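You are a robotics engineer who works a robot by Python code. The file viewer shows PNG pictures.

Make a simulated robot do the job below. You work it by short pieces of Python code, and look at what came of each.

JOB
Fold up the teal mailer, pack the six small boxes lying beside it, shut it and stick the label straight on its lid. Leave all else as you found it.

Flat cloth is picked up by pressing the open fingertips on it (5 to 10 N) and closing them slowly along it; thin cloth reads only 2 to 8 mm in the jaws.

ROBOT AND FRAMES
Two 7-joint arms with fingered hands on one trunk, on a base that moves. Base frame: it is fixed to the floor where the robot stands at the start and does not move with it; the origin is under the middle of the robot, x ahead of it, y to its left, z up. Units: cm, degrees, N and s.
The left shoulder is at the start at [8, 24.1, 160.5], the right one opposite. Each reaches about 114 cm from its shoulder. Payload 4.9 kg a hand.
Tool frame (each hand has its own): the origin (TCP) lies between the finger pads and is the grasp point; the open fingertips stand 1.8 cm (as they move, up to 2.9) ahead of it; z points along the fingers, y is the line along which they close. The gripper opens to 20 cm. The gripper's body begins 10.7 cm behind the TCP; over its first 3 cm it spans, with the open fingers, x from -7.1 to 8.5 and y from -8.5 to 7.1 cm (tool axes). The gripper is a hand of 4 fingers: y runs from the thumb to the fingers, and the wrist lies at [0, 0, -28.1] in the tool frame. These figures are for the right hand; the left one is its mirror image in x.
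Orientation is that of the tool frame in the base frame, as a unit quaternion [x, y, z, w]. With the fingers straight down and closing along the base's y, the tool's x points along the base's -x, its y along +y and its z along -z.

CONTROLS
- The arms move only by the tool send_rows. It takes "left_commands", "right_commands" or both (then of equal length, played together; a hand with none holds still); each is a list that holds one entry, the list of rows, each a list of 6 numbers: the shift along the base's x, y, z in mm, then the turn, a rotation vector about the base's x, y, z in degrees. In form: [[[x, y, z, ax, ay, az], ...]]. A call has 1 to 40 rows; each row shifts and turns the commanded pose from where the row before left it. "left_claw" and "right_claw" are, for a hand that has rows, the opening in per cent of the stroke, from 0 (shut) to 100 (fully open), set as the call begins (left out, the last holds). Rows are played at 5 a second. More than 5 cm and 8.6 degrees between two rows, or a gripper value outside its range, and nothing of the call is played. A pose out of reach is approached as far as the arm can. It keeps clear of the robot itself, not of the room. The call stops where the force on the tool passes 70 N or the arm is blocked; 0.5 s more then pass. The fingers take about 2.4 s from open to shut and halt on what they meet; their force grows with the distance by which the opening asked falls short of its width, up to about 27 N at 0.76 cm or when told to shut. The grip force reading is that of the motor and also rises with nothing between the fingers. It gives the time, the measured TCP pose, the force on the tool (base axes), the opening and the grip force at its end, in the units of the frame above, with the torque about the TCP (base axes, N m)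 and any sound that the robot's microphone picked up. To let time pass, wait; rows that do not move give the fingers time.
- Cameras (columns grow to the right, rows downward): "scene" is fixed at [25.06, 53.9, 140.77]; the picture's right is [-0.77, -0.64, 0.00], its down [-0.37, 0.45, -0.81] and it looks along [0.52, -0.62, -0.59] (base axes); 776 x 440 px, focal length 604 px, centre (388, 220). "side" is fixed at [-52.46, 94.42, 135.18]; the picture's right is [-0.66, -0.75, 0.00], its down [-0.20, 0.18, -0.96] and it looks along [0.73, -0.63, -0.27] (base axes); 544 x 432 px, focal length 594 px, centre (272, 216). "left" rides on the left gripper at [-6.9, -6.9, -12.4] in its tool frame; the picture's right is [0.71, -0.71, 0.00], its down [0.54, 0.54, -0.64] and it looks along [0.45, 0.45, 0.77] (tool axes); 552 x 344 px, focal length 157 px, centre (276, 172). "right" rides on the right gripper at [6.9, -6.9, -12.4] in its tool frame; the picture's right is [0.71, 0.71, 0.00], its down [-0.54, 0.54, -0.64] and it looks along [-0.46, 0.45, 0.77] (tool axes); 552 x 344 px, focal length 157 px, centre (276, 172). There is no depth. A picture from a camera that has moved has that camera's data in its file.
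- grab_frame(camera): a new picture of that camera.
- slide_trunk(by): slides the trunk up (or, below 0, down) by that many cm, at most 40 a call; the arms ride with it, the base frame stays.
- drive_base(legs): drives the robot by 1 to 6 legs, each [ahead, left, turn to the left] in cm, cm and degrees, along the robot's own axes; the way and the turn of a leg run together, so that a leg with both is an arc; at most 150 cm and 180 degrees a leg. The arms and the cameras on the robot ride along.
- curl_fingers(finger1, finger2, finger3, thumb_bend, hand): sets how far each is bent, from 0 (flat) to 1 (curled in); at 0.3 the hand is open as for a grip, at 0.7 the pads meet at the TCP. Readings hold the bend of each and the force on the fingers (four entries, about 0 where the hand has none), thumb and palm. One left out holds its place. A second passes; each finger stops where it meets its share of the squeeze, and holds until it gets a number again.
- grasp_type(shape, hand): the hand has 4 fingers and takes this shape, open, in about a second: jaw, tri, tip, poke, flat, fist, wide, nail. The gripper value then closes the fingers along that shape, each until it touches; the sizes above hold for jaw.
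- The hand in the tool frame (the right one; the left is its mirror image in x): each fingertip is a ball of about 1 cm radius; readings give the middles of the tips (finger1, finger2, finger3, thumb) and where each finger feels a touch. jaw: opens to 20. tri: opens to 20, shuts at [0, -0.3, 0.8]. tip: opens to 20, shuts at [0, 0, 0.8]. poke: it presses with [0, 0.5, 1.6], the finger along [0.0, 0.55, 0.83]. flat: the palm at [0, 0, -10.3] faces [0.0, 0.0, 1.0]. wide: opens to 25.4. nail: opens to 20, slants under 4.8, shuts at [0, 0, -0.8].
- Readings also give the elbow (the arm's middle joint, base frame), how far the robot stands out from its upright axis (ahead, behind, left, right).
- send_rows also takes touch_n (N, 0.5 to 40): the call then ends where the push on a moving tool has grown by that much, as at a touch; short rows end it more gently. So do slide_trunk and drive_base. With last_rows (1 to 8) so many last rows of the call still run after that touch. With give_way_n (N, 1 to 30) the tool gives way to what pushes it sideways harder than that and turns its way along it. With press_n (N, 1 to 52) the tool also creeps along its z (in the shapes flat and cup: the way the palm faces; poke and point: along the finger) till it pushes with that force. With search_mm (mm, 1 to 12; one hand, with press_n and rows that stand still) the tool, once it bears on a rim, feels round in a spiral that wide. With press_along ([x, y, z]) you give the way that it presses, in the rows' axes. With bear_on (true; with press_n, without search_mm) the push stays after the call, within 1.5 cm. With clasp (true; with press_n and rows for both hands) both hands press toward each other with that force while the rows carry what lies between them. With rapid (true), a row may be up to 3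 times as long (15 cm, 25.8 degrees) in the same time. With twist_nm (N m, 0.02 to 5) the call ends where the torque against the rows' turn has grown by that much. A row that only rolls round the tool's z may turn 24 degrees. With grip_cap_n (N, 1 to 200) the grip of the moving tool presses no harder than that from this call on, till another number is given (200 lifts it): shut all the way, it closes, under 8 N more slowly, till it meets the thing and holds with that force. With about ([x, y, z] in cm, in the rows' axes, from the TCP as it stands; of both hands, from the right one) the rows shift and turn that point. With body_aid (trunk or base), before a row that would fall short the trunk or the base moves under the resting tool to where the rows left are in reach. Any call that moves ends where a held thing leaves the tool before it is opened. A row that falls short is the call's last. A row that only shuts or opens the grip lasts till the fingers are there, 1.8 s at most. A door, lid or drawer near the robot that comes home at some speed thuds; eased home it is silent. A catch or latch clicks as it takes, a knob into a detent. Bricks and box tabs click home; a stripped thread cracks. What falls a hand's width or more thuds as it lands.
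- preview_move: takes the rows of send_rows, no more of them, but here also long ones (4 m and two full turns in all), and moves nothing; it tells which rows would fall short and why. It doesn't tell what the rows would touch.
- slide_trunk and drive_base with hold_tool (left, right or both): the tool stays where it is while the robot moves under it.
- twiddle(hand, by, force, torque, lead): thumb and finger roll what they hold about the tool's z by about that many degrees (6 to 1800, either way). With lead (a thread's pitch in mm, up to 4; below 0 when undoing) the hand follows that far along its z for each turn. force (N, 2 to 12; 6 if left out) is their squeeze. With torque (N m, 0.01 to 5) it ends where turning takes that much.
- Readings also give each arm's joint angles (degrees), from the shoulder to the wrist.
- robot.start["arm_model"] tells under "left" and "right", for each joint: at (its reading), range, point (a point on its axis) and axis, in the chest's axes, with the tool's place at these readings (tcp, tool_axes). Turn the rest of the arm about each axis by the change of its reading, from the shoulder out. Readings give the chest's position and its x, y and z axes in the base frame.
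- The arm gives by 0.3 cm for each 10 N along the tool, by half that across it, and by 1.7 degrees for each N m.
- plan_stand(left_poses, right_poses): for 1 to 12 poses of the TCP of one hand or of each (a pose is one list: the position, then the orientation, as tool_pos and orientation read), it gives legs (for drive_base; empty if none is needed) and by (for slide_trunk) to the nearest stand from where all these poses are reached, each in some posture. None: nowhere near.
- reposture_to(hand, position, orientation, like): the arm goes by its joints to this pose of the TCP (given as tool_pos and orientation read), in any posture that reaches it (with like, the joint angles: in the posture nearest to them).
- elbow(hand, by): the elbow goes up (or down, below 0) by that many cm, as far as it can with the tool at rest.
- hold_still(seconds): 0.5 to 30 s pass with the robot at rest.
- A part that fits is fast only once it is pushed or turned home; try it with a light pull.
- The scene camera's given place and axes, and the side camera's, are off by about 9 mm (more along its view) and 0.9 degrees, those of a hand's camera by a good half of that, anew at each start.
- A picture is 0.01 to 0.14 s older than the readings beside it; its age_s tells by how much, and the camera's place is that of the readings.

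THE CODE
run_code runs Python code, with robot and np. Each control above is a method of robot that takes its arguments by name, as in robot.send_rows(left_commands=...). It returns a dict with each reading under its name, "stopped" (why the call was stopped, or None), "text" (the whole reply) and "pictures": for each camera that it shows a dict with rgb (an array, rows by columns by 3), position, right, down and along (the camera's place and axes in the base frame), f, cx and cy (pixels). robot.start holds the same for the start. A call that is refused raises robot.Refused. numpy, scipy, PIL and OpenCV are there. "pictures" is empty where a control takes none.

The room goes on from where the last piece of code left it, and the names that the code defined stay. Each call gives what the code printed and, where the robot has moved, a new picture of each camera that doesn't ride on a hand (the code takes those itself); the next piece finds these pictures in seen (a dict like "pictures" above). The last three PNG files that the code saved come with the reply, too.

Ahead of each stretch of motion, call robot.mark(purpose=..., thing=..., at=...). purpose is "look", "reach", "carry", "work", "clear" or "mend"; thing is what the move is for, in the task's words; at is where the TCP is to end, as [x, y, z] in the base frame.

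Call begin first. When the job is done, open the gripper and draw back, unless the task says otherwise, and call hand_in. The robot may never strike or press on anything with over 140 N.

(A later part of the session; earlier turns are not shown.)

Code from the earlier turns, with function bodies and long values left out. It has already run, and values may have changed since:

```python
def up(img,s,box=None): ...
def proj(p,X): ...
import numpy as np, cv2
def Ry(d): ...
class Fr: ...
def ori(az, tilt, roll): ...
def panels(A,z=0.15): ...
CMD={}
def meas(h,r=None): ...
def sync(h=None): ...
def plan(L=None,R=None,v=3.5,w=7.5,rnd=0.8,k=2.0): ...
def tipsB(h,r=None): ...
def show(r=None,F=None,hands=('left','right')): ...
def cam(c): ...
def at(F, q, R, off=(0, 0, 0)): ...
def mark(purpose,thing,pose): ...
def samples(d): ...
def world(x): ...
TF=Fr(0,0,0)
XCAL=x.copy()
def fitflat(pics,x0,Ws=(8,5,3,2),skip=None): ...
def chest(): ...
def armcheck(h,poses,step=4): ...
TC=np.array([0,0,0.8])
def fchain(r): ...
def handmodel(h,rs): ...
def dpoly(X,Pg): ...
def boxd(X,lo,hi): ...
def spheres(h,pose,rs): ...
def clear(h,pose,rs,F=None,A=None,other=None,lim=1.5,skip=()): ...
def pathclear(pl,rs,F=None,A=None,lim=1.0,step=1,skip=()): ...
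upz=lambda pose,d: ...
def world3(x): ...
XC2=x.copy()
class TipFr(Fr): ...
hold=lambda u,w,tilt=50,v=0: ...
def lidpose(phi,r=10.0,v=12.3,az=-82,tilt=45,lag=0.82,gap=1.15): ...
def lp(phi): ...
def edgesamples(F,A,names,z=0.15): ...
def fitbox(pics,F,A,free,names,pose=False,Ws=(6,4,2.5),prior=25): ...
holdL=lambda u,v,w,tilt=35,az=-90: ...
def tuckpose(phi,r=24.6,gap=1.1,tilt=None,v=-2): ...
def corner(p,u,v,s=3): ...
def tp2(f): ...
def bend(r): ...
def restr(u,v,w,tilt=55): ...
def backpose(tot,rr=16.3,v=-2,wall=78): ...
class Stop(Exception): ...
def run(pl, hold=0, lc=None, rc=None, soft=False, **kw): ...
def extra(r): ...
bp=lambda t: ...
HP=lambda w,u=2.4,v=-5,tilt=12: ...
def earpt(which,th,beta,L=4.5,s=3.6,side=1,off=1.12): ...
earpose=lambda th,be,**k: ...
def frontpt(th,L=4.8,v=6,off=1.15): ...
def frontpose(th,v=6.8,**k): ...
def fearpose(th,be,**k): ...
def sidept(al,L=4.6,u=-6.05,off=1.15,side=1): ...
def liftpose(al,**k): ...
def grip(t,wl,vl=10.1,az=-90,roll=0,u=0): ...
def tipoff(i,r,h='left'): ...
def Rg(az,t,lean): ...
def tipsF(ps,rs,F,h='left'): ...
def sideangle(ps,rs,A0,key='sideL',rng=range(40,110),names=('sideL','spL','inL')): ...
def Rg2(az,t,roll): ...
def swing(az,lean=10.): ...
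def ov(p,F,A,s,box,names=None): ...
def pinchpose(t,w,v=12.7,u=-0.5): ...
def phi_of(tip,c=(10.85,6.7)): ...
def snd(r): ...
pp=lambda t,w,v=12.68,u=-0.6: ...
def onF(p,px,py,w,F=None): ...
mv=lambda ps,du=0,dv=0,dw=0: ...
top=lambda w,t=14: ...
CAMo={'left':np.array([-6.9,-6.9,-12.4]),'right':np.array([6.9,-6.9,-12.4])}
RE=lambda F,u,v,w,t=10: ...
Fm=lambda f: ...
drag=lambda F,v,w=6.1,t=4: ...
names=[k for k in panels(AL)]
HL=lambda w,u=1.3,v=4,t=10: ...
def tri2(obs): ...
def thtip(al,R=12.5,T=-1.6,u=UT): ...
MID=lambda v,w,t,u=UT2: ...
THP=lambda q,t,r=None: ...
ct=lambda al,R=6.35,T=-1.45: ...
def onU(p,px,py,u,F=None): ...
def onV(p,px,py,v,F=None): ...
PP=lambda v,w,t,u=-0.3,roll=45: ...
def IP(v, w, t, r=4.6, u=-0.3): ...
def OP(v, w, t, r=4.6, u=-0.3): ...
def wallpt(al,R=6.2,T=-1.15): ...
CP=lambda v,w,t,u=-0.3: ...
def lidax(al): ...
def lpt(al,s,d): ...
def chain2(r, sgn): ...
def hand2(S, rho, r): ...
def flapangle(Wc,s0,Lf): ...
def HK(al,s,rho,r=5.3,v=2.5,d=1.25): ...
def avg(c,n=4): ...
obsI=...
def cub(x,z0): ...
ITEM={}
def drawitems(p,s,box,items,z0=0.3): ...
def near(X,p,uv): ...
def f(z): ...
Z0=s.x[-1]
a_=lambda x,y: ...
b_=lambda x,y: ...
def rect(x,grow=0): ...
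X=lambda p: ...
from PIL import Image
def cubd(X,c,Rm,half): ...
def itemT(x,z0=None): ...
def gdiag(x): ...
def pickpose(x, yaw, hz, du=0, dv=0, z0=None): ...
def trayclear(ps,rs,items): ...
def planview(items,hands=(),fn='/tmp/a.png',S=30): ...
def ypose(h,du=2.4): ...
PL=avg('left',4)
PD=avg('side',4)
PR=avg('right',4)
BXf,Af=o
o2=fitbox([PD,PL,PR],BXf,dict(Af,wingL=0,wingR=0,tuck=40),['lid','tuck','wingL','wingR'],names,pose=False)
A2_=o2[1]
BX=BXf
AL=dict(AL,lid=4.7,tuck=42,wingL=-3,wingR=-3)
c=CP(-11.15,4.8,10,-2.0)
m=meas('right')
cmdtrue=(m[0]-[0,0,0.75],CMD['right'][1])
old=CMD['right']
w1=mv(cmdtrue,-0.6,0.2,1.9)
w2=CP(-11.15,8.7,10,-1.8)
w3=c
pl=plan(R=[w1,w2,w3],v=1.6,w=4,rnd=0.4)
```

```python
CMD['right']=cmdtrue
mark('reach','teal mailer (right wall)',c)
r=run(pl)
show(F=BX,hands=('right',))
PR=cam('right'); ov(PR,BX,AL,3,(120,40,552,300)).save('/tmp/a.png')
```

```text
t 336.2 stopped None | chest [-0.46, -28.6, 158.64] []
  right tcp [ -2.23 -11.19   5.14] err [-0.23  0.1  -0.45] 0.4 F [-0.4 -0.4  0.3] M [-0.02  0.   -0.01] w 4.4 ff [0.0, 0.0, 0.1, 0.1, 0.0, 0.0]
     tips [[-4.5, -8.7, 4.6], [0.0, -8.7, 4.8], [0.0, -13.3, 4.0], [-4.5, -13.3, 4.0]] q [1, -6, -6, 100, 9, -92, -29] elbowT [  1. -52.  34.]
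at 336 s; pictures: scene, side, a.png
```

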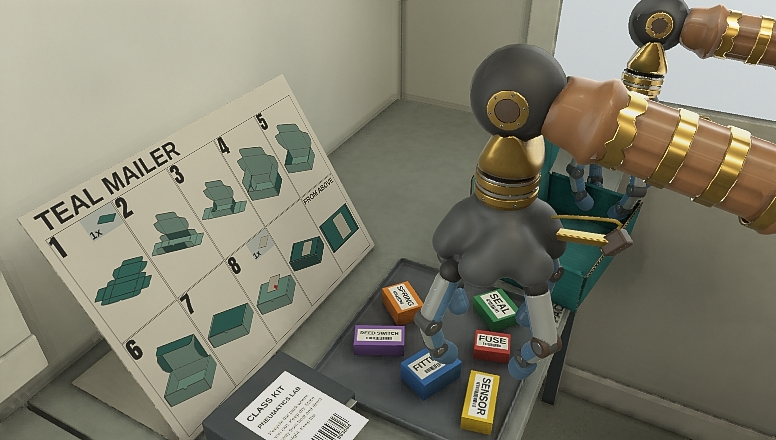

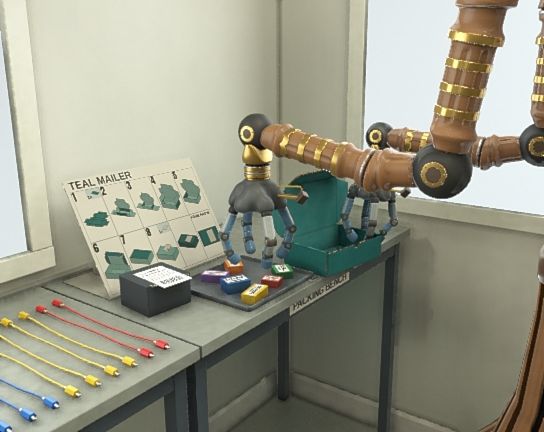

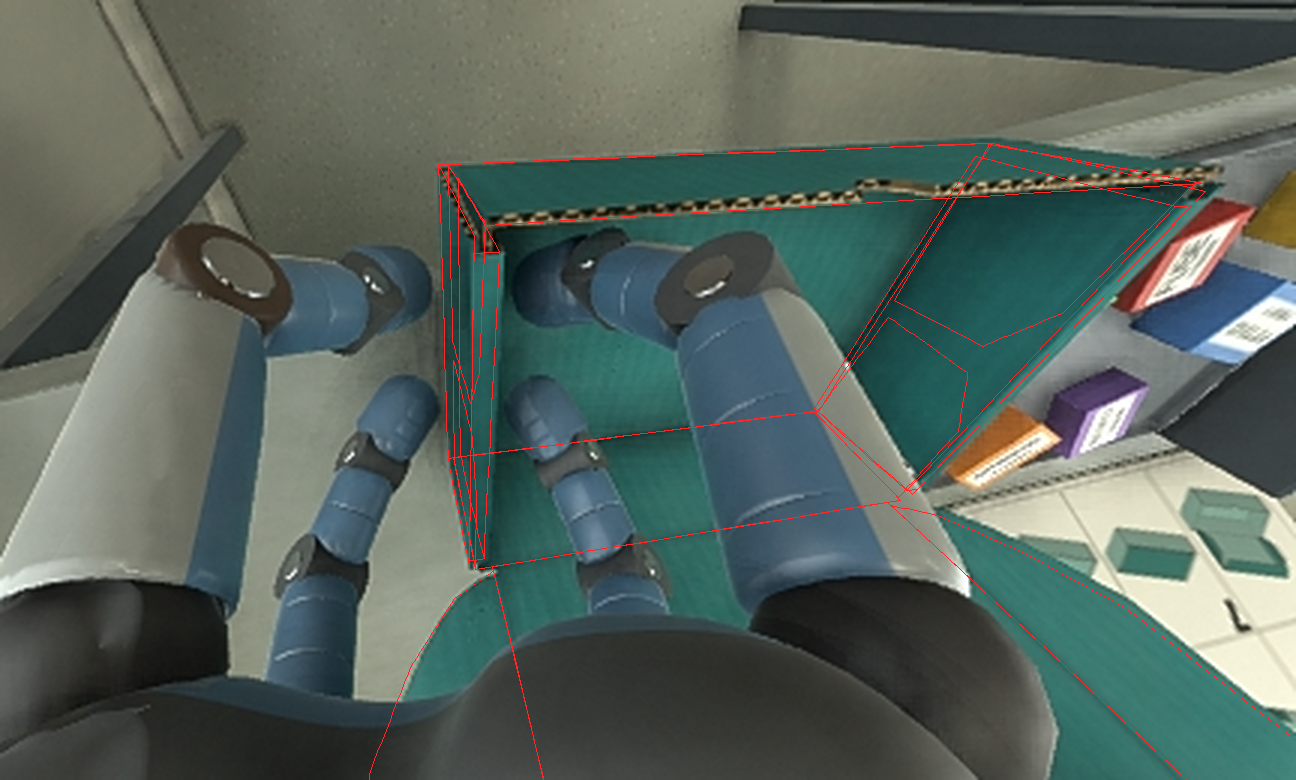

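```python
sync('right')
g0=CP(-11.1,4.5,4,-2.2)
print(clear('right',g0,2.2,BX,AL,lim=0.8))
mark('reach','teal mailer (right wall)',g0)
r=run(plan(R=[g0],v=1,w=3),hold=2,rc=8)
show(F=BX,hands=('right',))
ff=np.array(r['right_finger forces'])
BN=Fr(53.5,-34.3,0.0)
if ff.sum()>3:
    g1=(BN.p(BX.inv(g0[0]))+[0,0,0.05],BN.R@BX.R.T@g0[1])
    mark('carry','teal mailer',g1)
    r=run(plan(R=[g1],v=1.6,w=3),hold=1)
    show(F=BN,hands=('right',))
    PR=avg('right',2); PD=avg('side',3); PL=avg('left',2)
    o=fitbox([PD,PL,PR],BN,dict(AL),['lid','tuck'],names,pose=True)
    ov(PR,o[0],o[1],3,(120,40,552,344)).save('/tmp/a.png'); ov(PD,o[0],o[1],5,(250,150,400,290)).save('/tmp/b.png')
```

```text
{'earfR': (0.4, 'f3tip'), 'sideR': (0.1, 'f3tip'), 'inR': (0.2, 'f1tip')}
  >> ['left_mean force: [-0.09, -0.03, -0.04]', 'right_mean force: [0.04, -0.11, 0.21]', 'right_touch: [[1.01, -0.06, 0.34], [-0.01, 0.9, 0.51], [-0.82, 0.0, 0.97], [0.14, -1.0, 0.56]]']
t 338.5 stopped None | chest [-0.44, -28.59, 158.64] [('right_touch', [[1.01, -0.06, 0.34], [-0.01, 0.9, 0.51], [-0.82, 0.0, 0.97], [0.14, -1.0, 0.56]])]
  right tcp [ -2.28 -11.39   5.34] err [-0.08 -0.24  0.04] 0.4 F [-0.8  0.   0.4] M [-0.1   0.    0.03] w 1.97 ff [11.1, 10.7, 13.0, 0.0, 10.0, 0.0]
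     tips [[-3.2, -10.2, 4.9], [-1.5, -10.4, 4.9], [-1.6, -12.4, 4.8], [-3.3, -12.5, 4.7]] q [-1, -5, -8, 100, 3, -94, -26] elbowT [  2. -51.  34.]
  >> ['right_touch: [[1.01, -0.26, 0.57], [-0.22, 1.04, 0.48], [-0.84, 0.1, 0.99], [0.33, -0.97, 0.65]]']
t 340.6 stopped None | chest [-0.43, -28.34, 158.76] [('right_touch', [[1.01, -0.26, 0.57], [-0.22, 1.04, 0.48], [-0.84, 0.1, 0.99], [0.33, -0.97, 0.65]])]
  right tcp [ -2.24 -11.35   5.36] err [-0.04 -0.19  0.01] 0.4 F [ 0.1  0.6 -0.3] M [-0.09 -0.01 -0.02] w 1.92 ff [11.6, 11.7, 13.9, 0.0, 10.8, 0.0]
     tips [[-3.1, -10.2, 5.0], [-1.4, -10.2, 4.9], [-1.5, -12.4, 4.8], [-3.2, -12.3, 4.8]] q [1, 5, -6, 89, 5, -94, -39] elbowT [  9. -51.  35.]
fit {'lid': (-1.2, 0.8), 'tuck': (38.8, 15.3), 'a': (53.7, 0.1), 'b': (-34.4, 0.0), 'h': (-0.6, 0.2)} 229 0.8
at 341 s; pictures: scene, side, a.png, b.png
```

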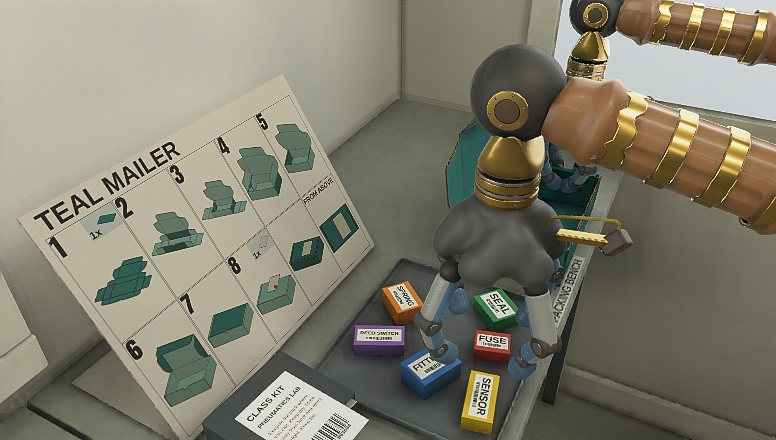

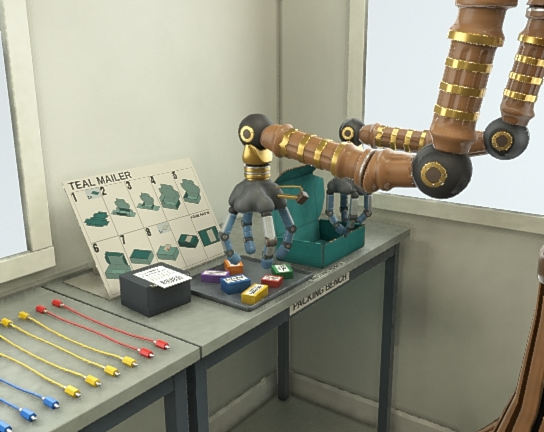

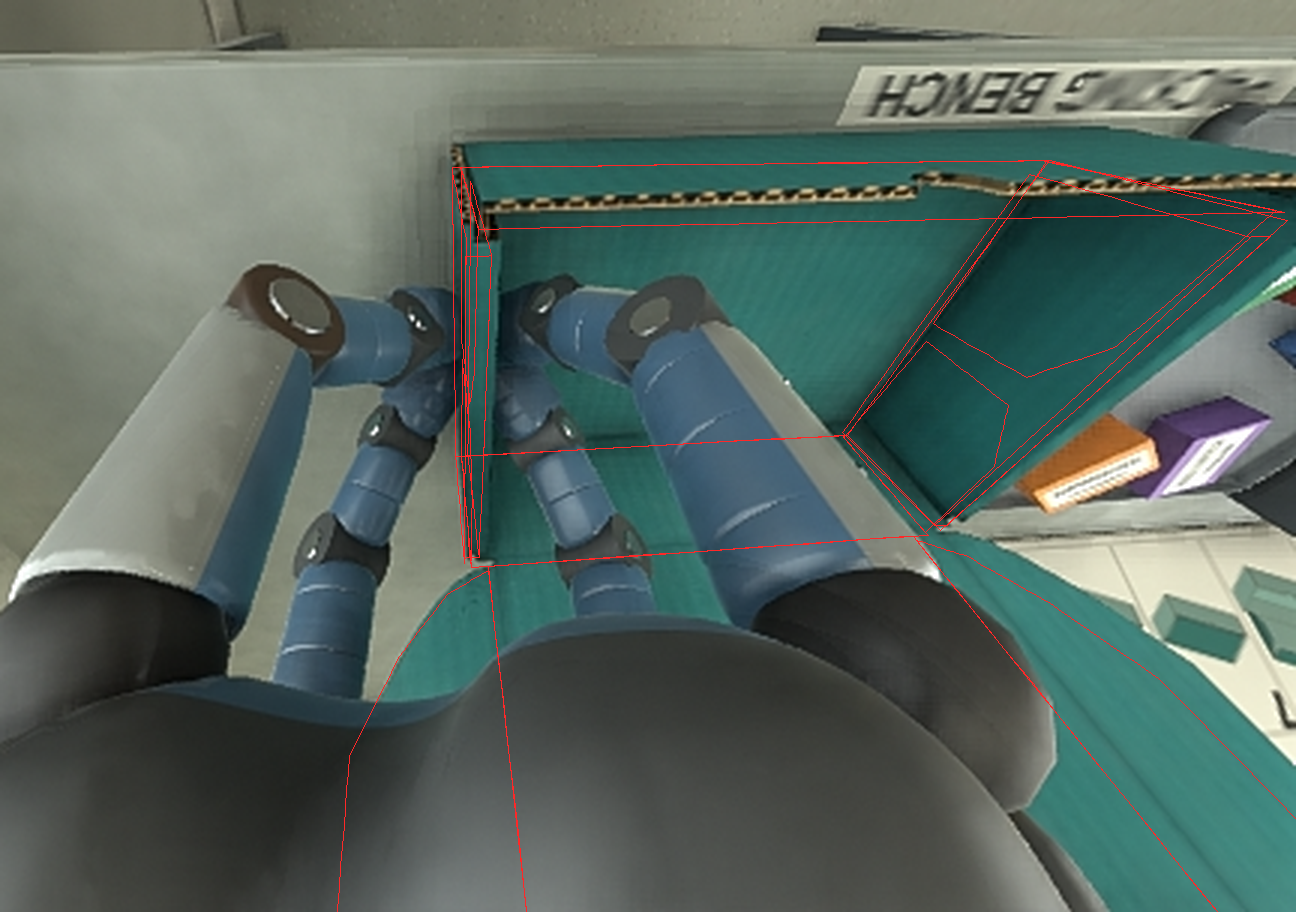

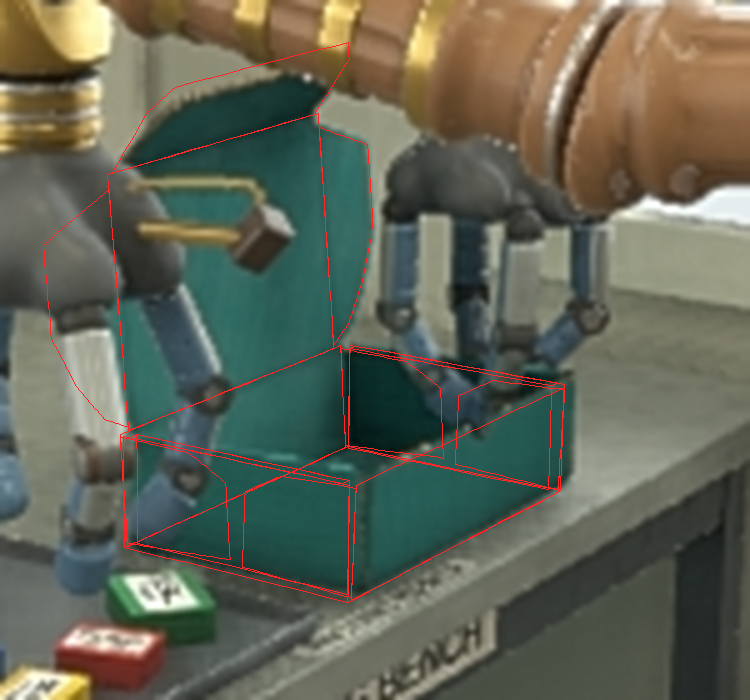

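```python
BX=Fr(53.5,-34.4,-0.3); uB=BX.R[:,0]; vB=BX.R[:,1]
# ease the front down while opening
p_,R_=CMD['right']; Rp=BX.R@Ry(-2.5)@BX.R.T
flat=(p_+[0,0,-0.3],Rp@R_)
print((BX.R.T@Rp@BX.R@[-7,0,0]).round(2))
mark('clear','teal mailer',flat)
r=run(plan(R=[flat],v=1,w=2),hold=2,rc=22)
up1=CP(-11.3,9.0,8,-2.6); park=at(BX,[-1,-23.5,17],ori(90,4,135),TC)
yh=ypose(4.7,2.6)
pl=plan(L=[yh],R=[CP(-11.3,6.5,6,-2.4),up1,CP(-15,11.5,8,-2.6),park],v=3.0,w=7,rnd=0.5)
pathclear(pl,{'left':4.4,'right':3.2},BX,dict(AL,lid=0),lim=0.6,skip=('items',))
mark('reach','yellow small box (SENSOR)',yh)
r=run(pl,lc=34)
show(F=TF)
PL=avg('left',4); PR=avg('right',3); PD=avg('side',3); PS=avg('scene',3)
o=fitbox([PD,PL,PR,PS],BX,dict(AL,lid=0),['lid','tuck'],names,pose=True)
ov(PR,o[0],o[1],3,(200,40,552,344)).save('/tmp/a.png'); ov(PD,o[0],o[1],5,(250,150,400,290)).save('/tmp/b.png')
im=drawitems(PL,6,(150,70,400,240),ITEM,Z0); (im if isinstance(im,Image.Image) else im[0]).save('/tmp/c.png')
```

```text
[-6.99  0.   -0.31]
  >> ['left_mean force: [-0.08, -0.33, 0.03]', 'right_mean force: [-0.1, -0.02, -0.07]']
t 344.6 stopped None | chest [-0.4, -28.39, 158.76] []
  left tcp [48.89 -0.19  5.88] err [ 0.14  0.08 -0.31] 0.2 F [-0.6  0.3  0.6] M [0.   0.02 0.02] w 6.77 ff [0.0, 0.0, 0.0, 0.1, 0.0, 0.1]
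     tips [[46.5, -3.8, 5.0], [52.7, -2.6, 5.1], [51.2, 3.4, 5.2], [45.2, 2.2, 5.0]] q [-8, 3, 13, 93, -1, -96, -37] elbowT [ 7. -4. 34.]
  right tcp [ 52.14 -58.15  17.9 ] err [-0.24 -0.2   0.1 ] 0.2 F [ 0.2 -0.4  0.9] M [-0.03  0.01  0.02] w 4.48 ff [0.0, 0.0, 0.0, 0.1, 0.1, 0.0]
     tips [[49.9, -55.8, 17.3], [54.3, -56.0, 17.3], [54.4, -60.3, 16.9], [49.8, -60.3, 16.9]] q [9, 9, 0, 102, 4, -111, -52] elbowT [ 12. -53.  35.]
fit {'lid': (6.2, 0.3), 'tuck': (42.0, 25.0), 'a': (53.3, 0.0), 'b': (-33.9, 0.0), 'h': (-0.2, 0.2)} 285 0.81
at 345 s; pictures: scene, side, a.png, b.png, c.png
```

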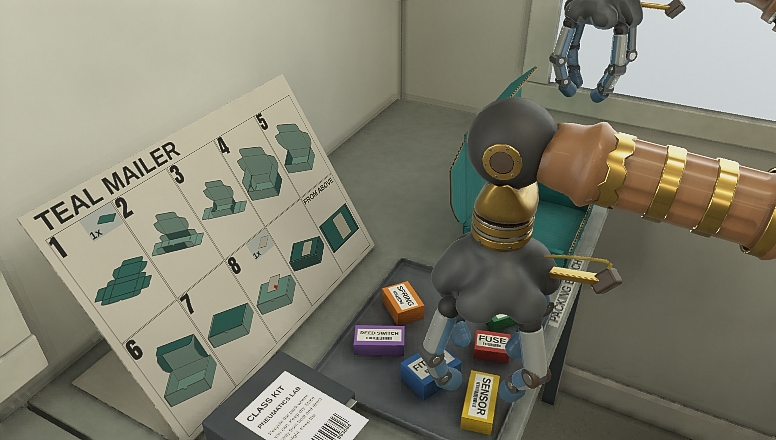

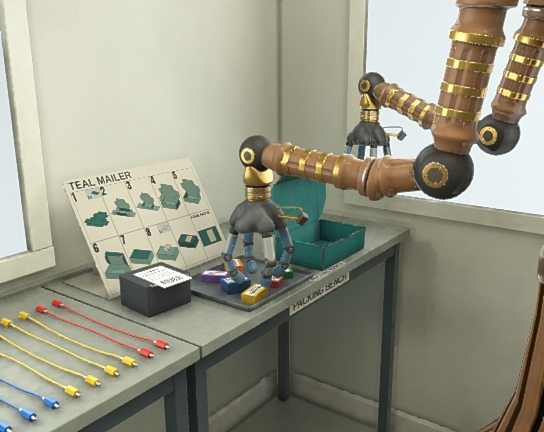

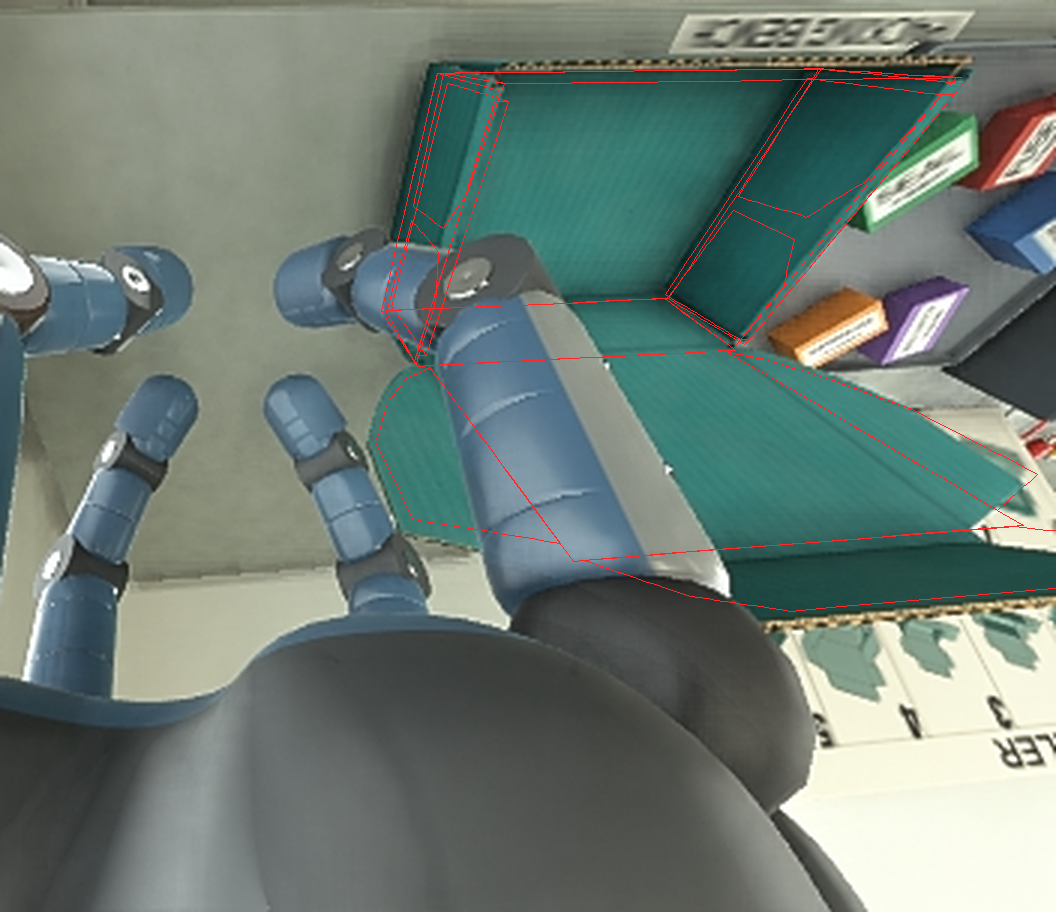

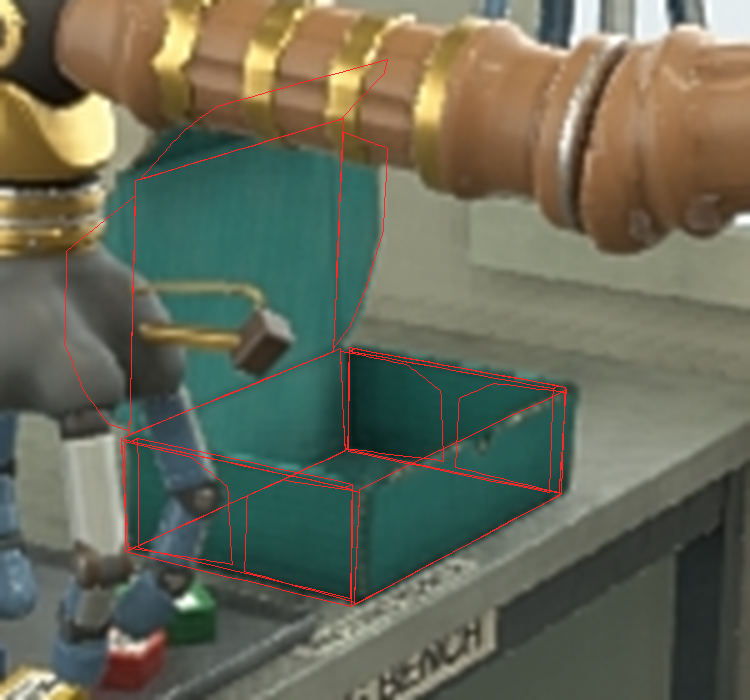

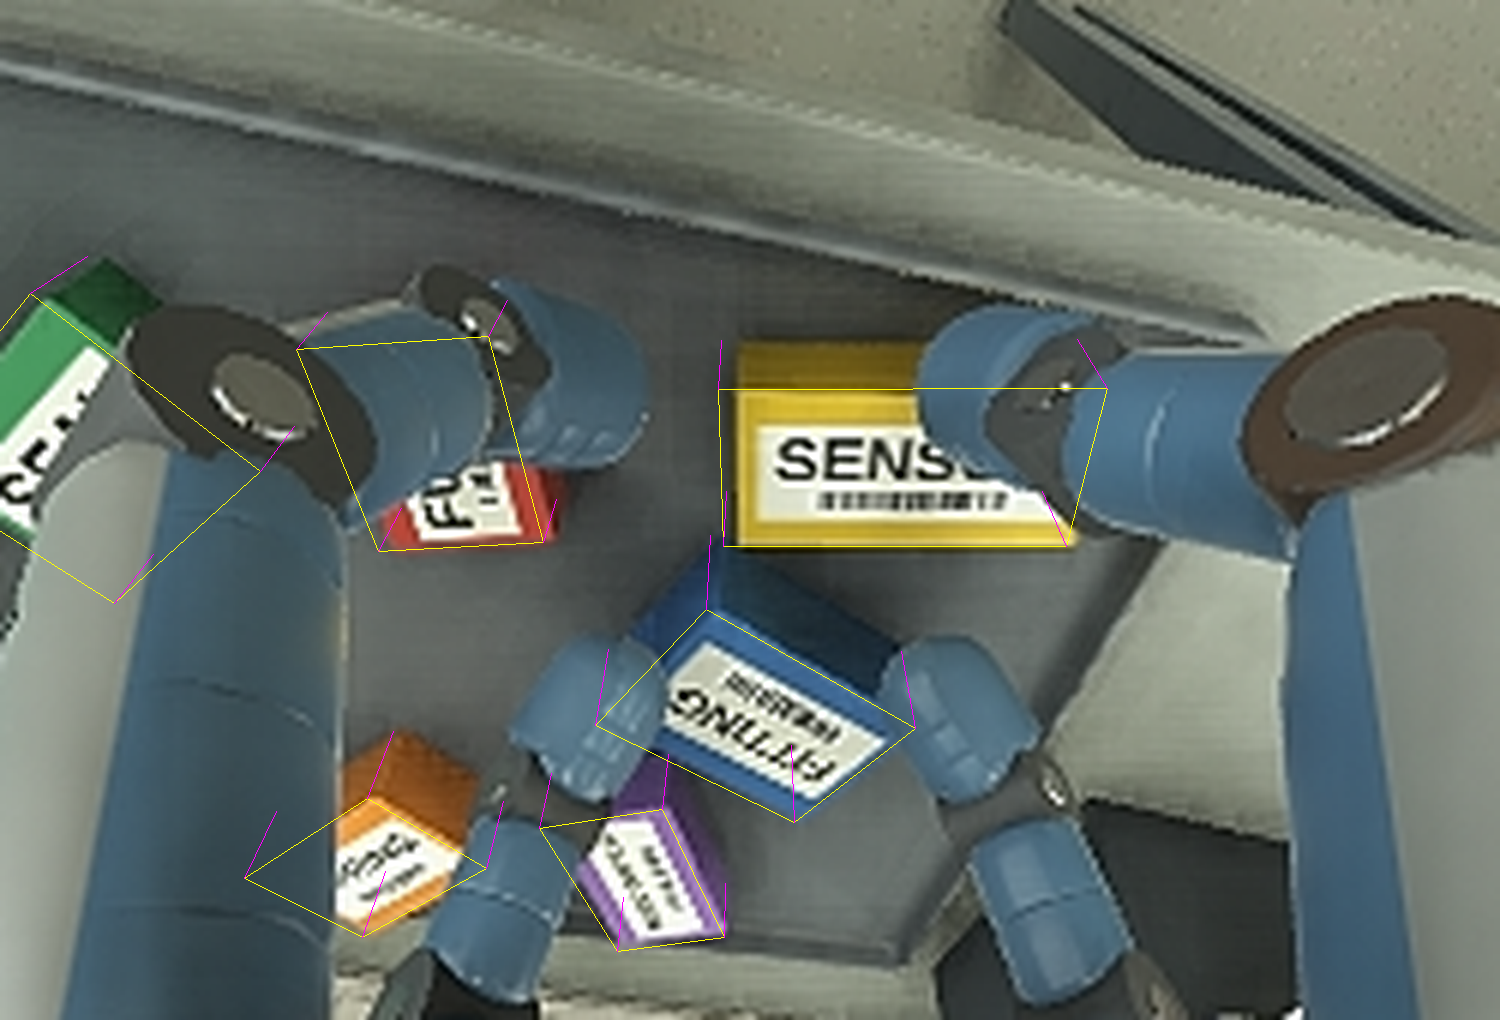

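```python
BX=Fr(53.1,-34.4,-0.3)
A_=dict(AL,lid=4,tuck=42)
ov(PR,BX,A_,5,(310,45,552,250)).save('/tmp/a.png'); ov(PD,BX,A_,9,(265,205,375,280)).save('/tmp/b.png'); ov(PL,BX,A_,4,(0,0,200,344)).save('/tmp/c.png')
```

```text
at 345 s; pictures: a.png, b.png, c.png
```

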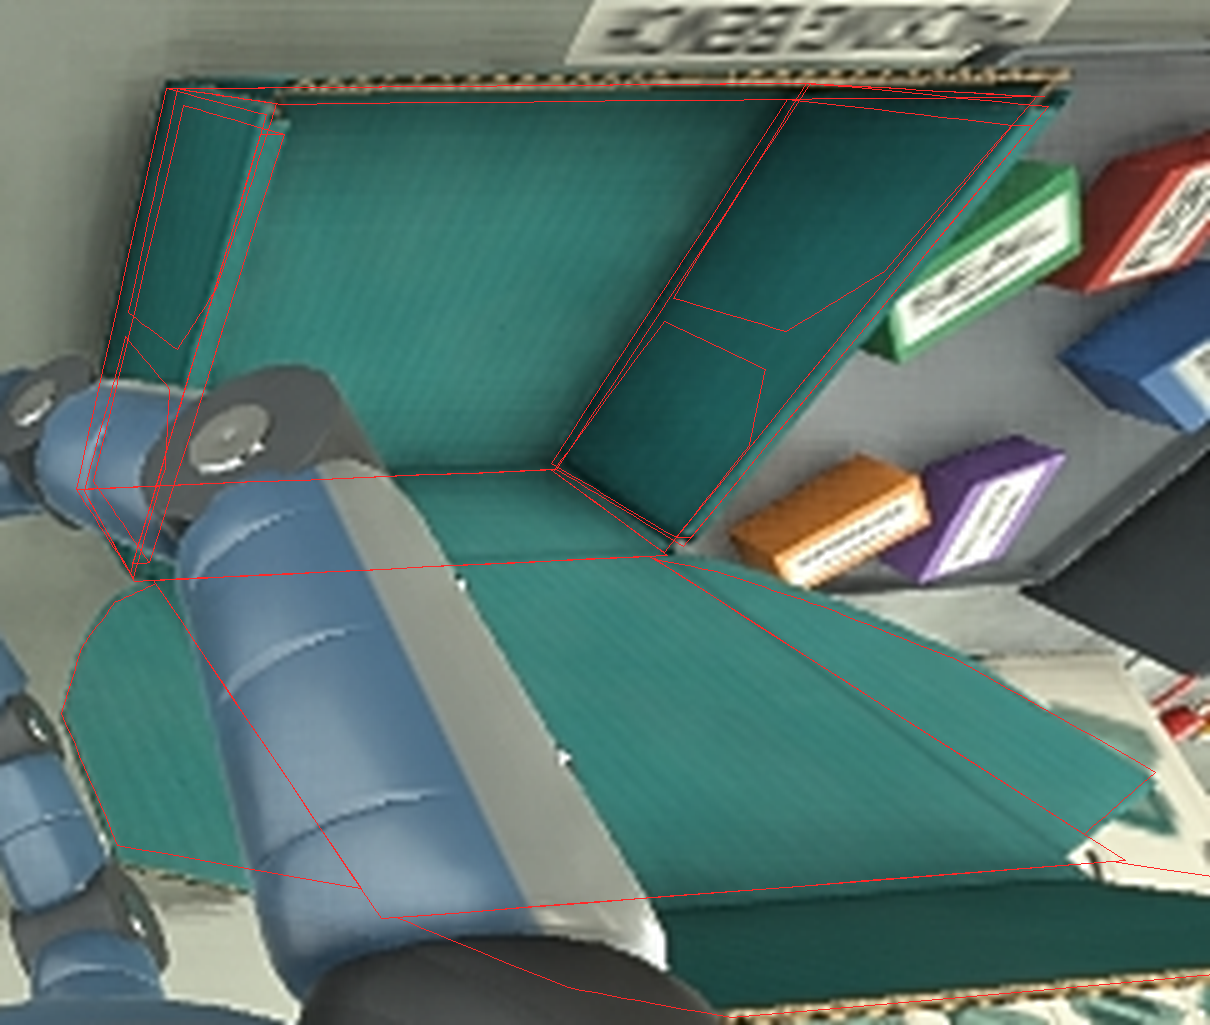

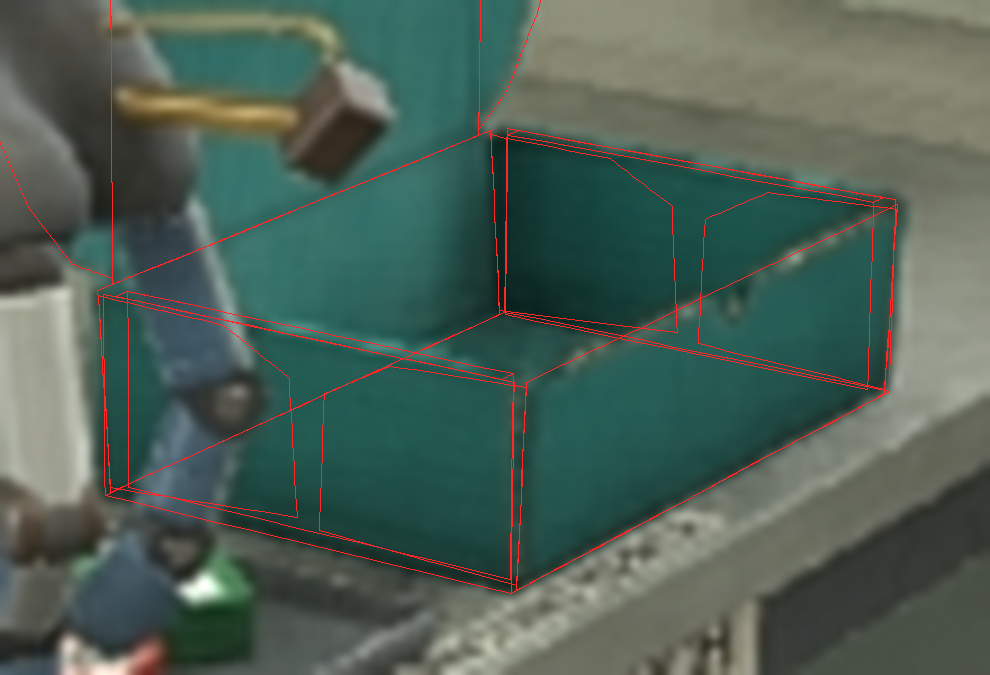

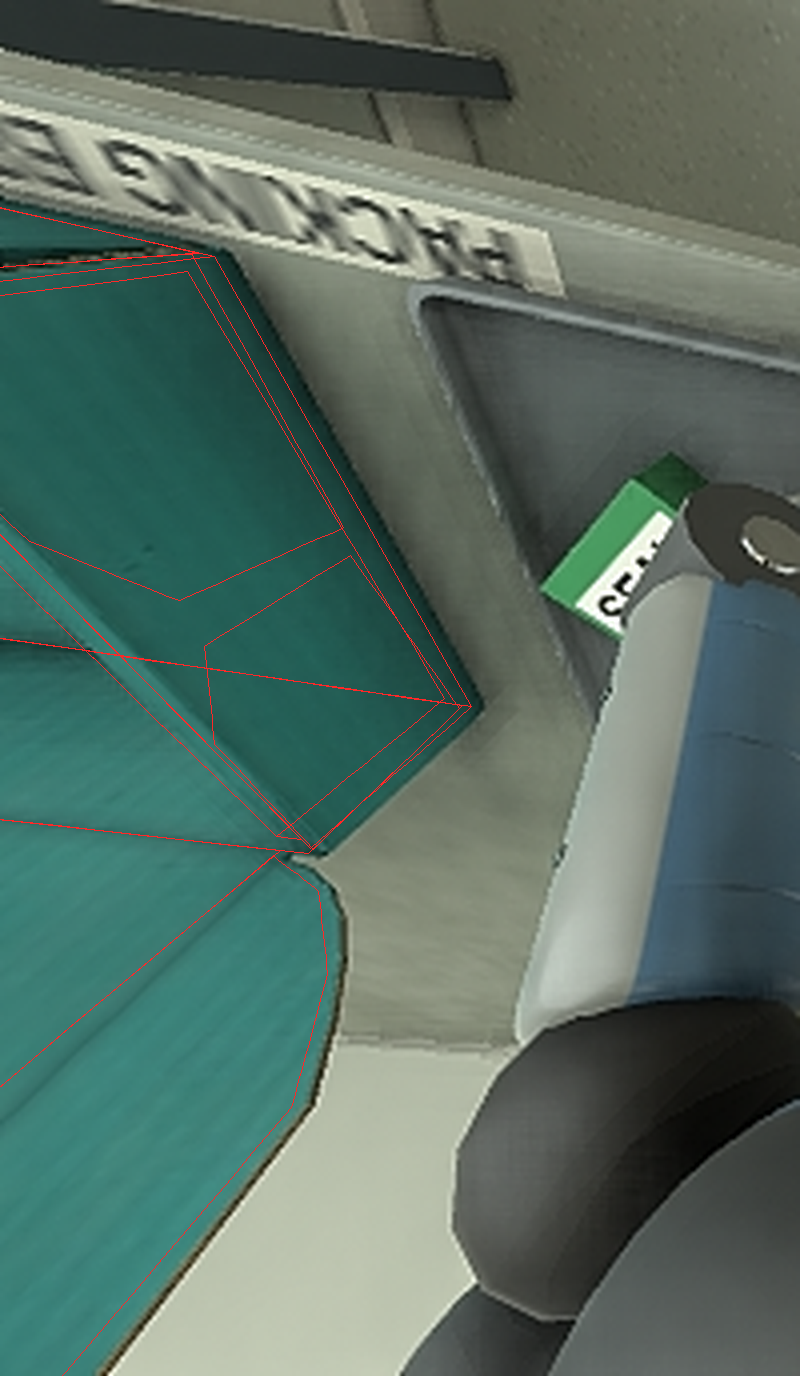

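```python
def drawtips(p,h,s,box,im=None,r=None):
    im=np.array(im if im is not None else up(p['rgb'],s,box))
    for X in tipsB(h,r):
        d=X-p['position']; d/=np.linalg.norm(d); e1=np.cross(d,[0.3,0.2,1]); e1/=np.linalg.norm(e1); e2=np.cross(d,e1)
        C_=np.array([X+np.cos(t)*e1+np.sin(t)*e2 for t in np.linspace(0,2*np.pi,40)])
        q=(proj(p,C_)-box[:2])*s-0.5
        cv2.polylines(im,[np.round(q*16).astype(np.int32)],False,(255,0,0),1,cv2.LINE_AA,4)
    return Image.fromarray(im)
drawtips(PL,'left',8,(200,100,350,220)).save('/tmp/a.png')
drawtips(PS,'left',9,(410,310,550,430)).save('/tmp/b.png')
print(CAMo); print(XCAL if np.size(XCAL)<60 else None); print(XC2 if np.size(XC2)<60 else None)
print({k:np.round(v,1).tolist() if not isinstance(v,dict) else v for k,v in obsI.items()} if isinstance(obsI,dict) else obsI)
```

```text
{'left': array([ -6.9,  -6.9, -12.4]), 'right': array([  6.9,  -6.9, -12.4])}
[-5.05057937e-01  9.92250959e-01  1.35778690e+00  7.82873523e-01
 -6.29879808e-02  4.67264463e-01  2.85573520e-01 -4.24743987e-01
  4.03435107e-01  2.68962624e-01  2.45975790e-01  5.45968805e-01
 -1.57809999e-01 -2.33371312e-01 -2.50741122e-02 -5.19104568e-01
  1.47729525e-01  1.39625210e-01  9.49831482e-02  4.20912856e-01
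  1.33114963e-01  1.79464980e-02  2.84387310e-01  2.01888036e-01
  6.26237070e+01 -4.54805590e+01 -8.17042946e+00  2.83581690e-01
  7.38047595e+00  1.13950790e+01  6.45836448e+00  1.11534580e+01
  1.03768094e+01  1.44282600e+01  5.85598404e+00  6.67374369e+00
  6.79999992e+00  6.92883856e+00  7.03376103e+00  5.56309378e+00]
[-3.95978533e-01  8.84824906e-01  1.01769017e+00  7.63613197e-01
 -1.64790755e-01  3.40333266e-01  4.82527571e-01 -3.13852958e-01
  4.45568836e-01  3.39599438e-01  1.69817576e-01  5.44352027e-01
 -1.67334563e-01 -1.78520237e-01 -1.26897903e-01 -4.43458067e-01
  6.48830482e-02  4.74604312e-02 -2.18059437e-01  3.74089285e-01
  1.28108631e-01 -1.11231456e-01  5.64248714e-01  1.69557272e-01
  6.27297713e+01 -4.55274722e+01 -8.00734808e+00  5.89809863e+01
 -4.54949387e+01 -5.74570177e+00  5.30060920e+01 -4.51819044e+01
 -2.22527406e+00  4.70643226e+01 -4.51690098e+01 -2.75524166e-01
  2.40855069e-01  7.39332944e+00  1.14881239e+01  6.46408562e+00
  1.11766633e+01  1.04083009e+01  1.44502912e+01  5.87815614e+00
  6.56742014e+00  6.79999996e+00  6.97542581e+00  7.04598432e+00
  5.65858117e+00]
Traceback (most recent call last):
  File "code180", line 12, in <module>
    print({k:np.round(v,1).tolist() if not isinstance(v,dict) else v for k,v in obsI.items()} if isinstance(obsI,dict) else obsI)
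             ~~~~~~~~^^^^^
ValueError: setting an array element with a sequence. The requested array has an inhomogeneous shape after 1 dimensions. The detected shape was (2,) + inhomogeneous part.
at 345 s; pictures: a.png, b.png
```

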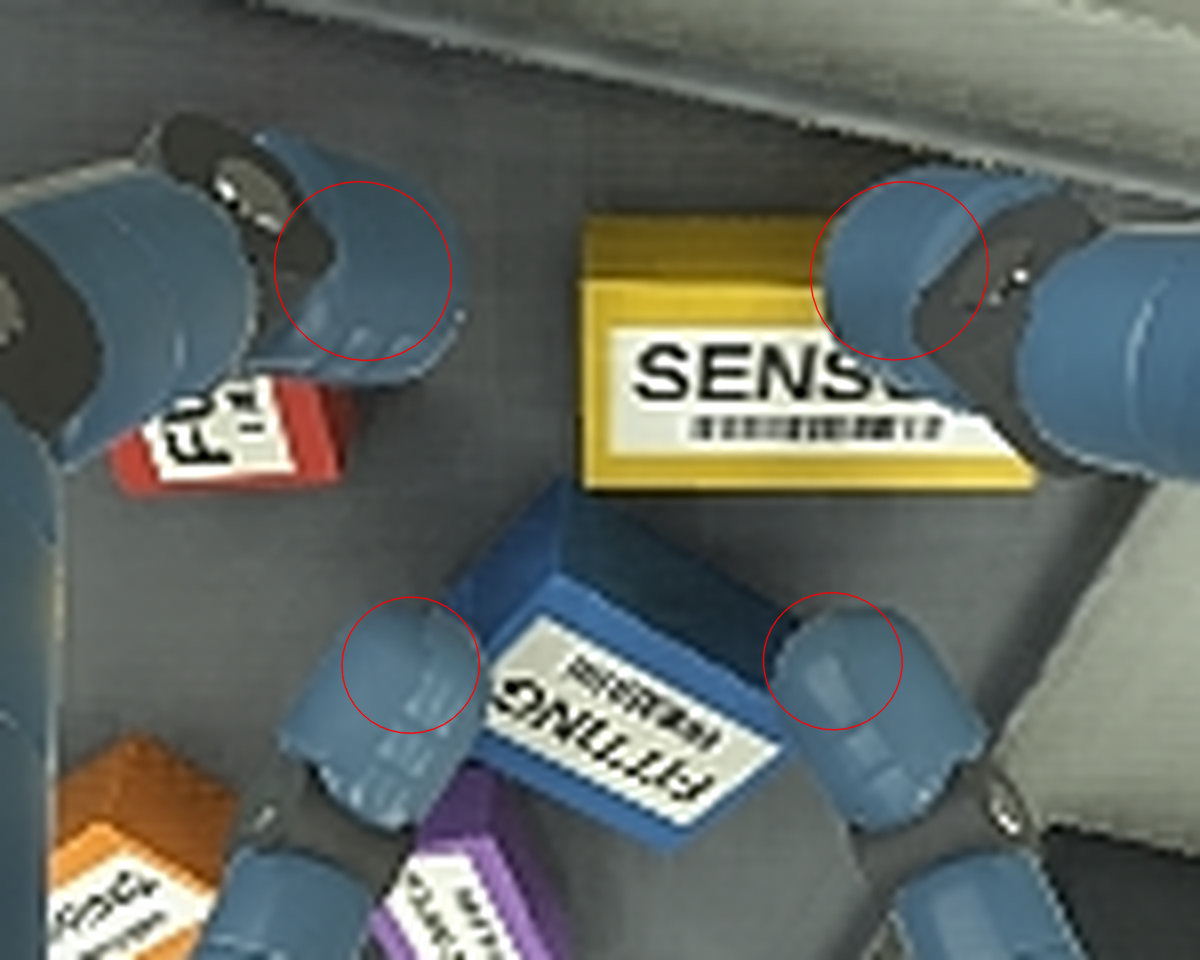

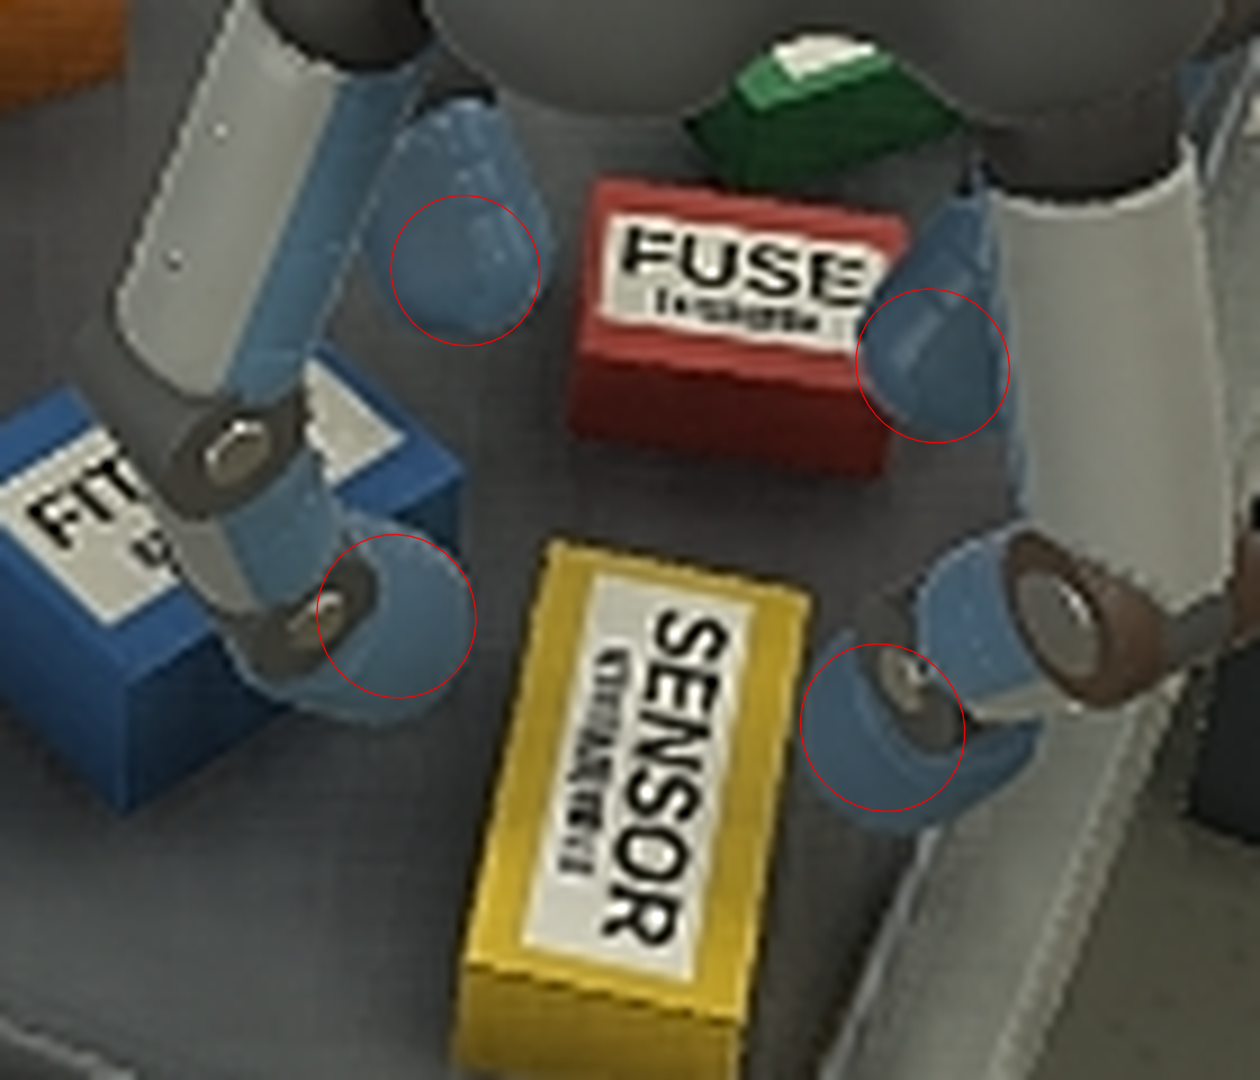

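```python
BX=Fr(53.0,-34.35,-0.3); uB=BX.R[:,0]; vB=BX.R[:,1]; AL=dict(AL,lid=3,tuck=42)
_cam0=cam
def cam(c):
    p=_cam0(c)
    if c=='left': p=dict(p,cx=p['cx']+1.5,cy=p['cy']+0.7)
    return p
ITEM['yellow'][1]+=0.1; ITEM['red'][1]+=0.05; ITEM['green'][1]+=0.1
sync('left')
yg=ypose(2.38-Z0,2.7)
print(trayclear(yg,4.4,ITEM))
mark('reach','yellow small box (SENSOR)',yg)
r=run(plan(L=[mv(yg,0,0,1.6),yg],v=0.8,w=3,k=1),touch_n=2.0)
show(F=TF,hands=('left',))
PL=cam('left'); im=drawitems(PL,6,(150,90,400,260),ITEM,Z0); drawtips(PL,'left',6,(150,90,400,260),im if isinstance(im,Image.Image) else im[0]).save('/tmp/a.png')
PS=cam('scene'); up(PS['rgb'],8,(400,320,550,440)).save('/tmp/b.png')
```

```text
{'red': (0.79, 'f1dist'), 'blue': (0.33, 'f2dist'), 'yellow': (0.35, 'f3tip'), 'rim': (0.03, 'thtip')}
  >> ["stopped in row 5 (left hand): the force on the tool changed by as much as was asked; the commanded pose now lies on the row's line, as far along as the tool got"]
t 346.7 stopped stopped in row 5 (left hand): the force on the tool changed by as much as was asked; the commanded pose now lies on the row's line, as far along as the tool got | chest [-0.41, -28.39, 158.76] []
  left tcp [48.82 -0.15  3.35] err [0. 0. 0.] 0.0 F [0.  0.  0.8] M [-0.03 -0.   -0.02] w 6.77 ff [0.1, 0.1, 0.1, 0.0, 0.0, 0.0]
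     tips [[46.4, -3.8, 2.5], [52.6, -2.5, 2.5], [51.1, 3.5, 2.6], [45.1, 2.2, 2.5]] q [-8, 2, 13, 90, -1, -92, -37] elbowT [ 7. -4. 34.]
at 347 s; pictures: scene, side, a.png, b.png
```

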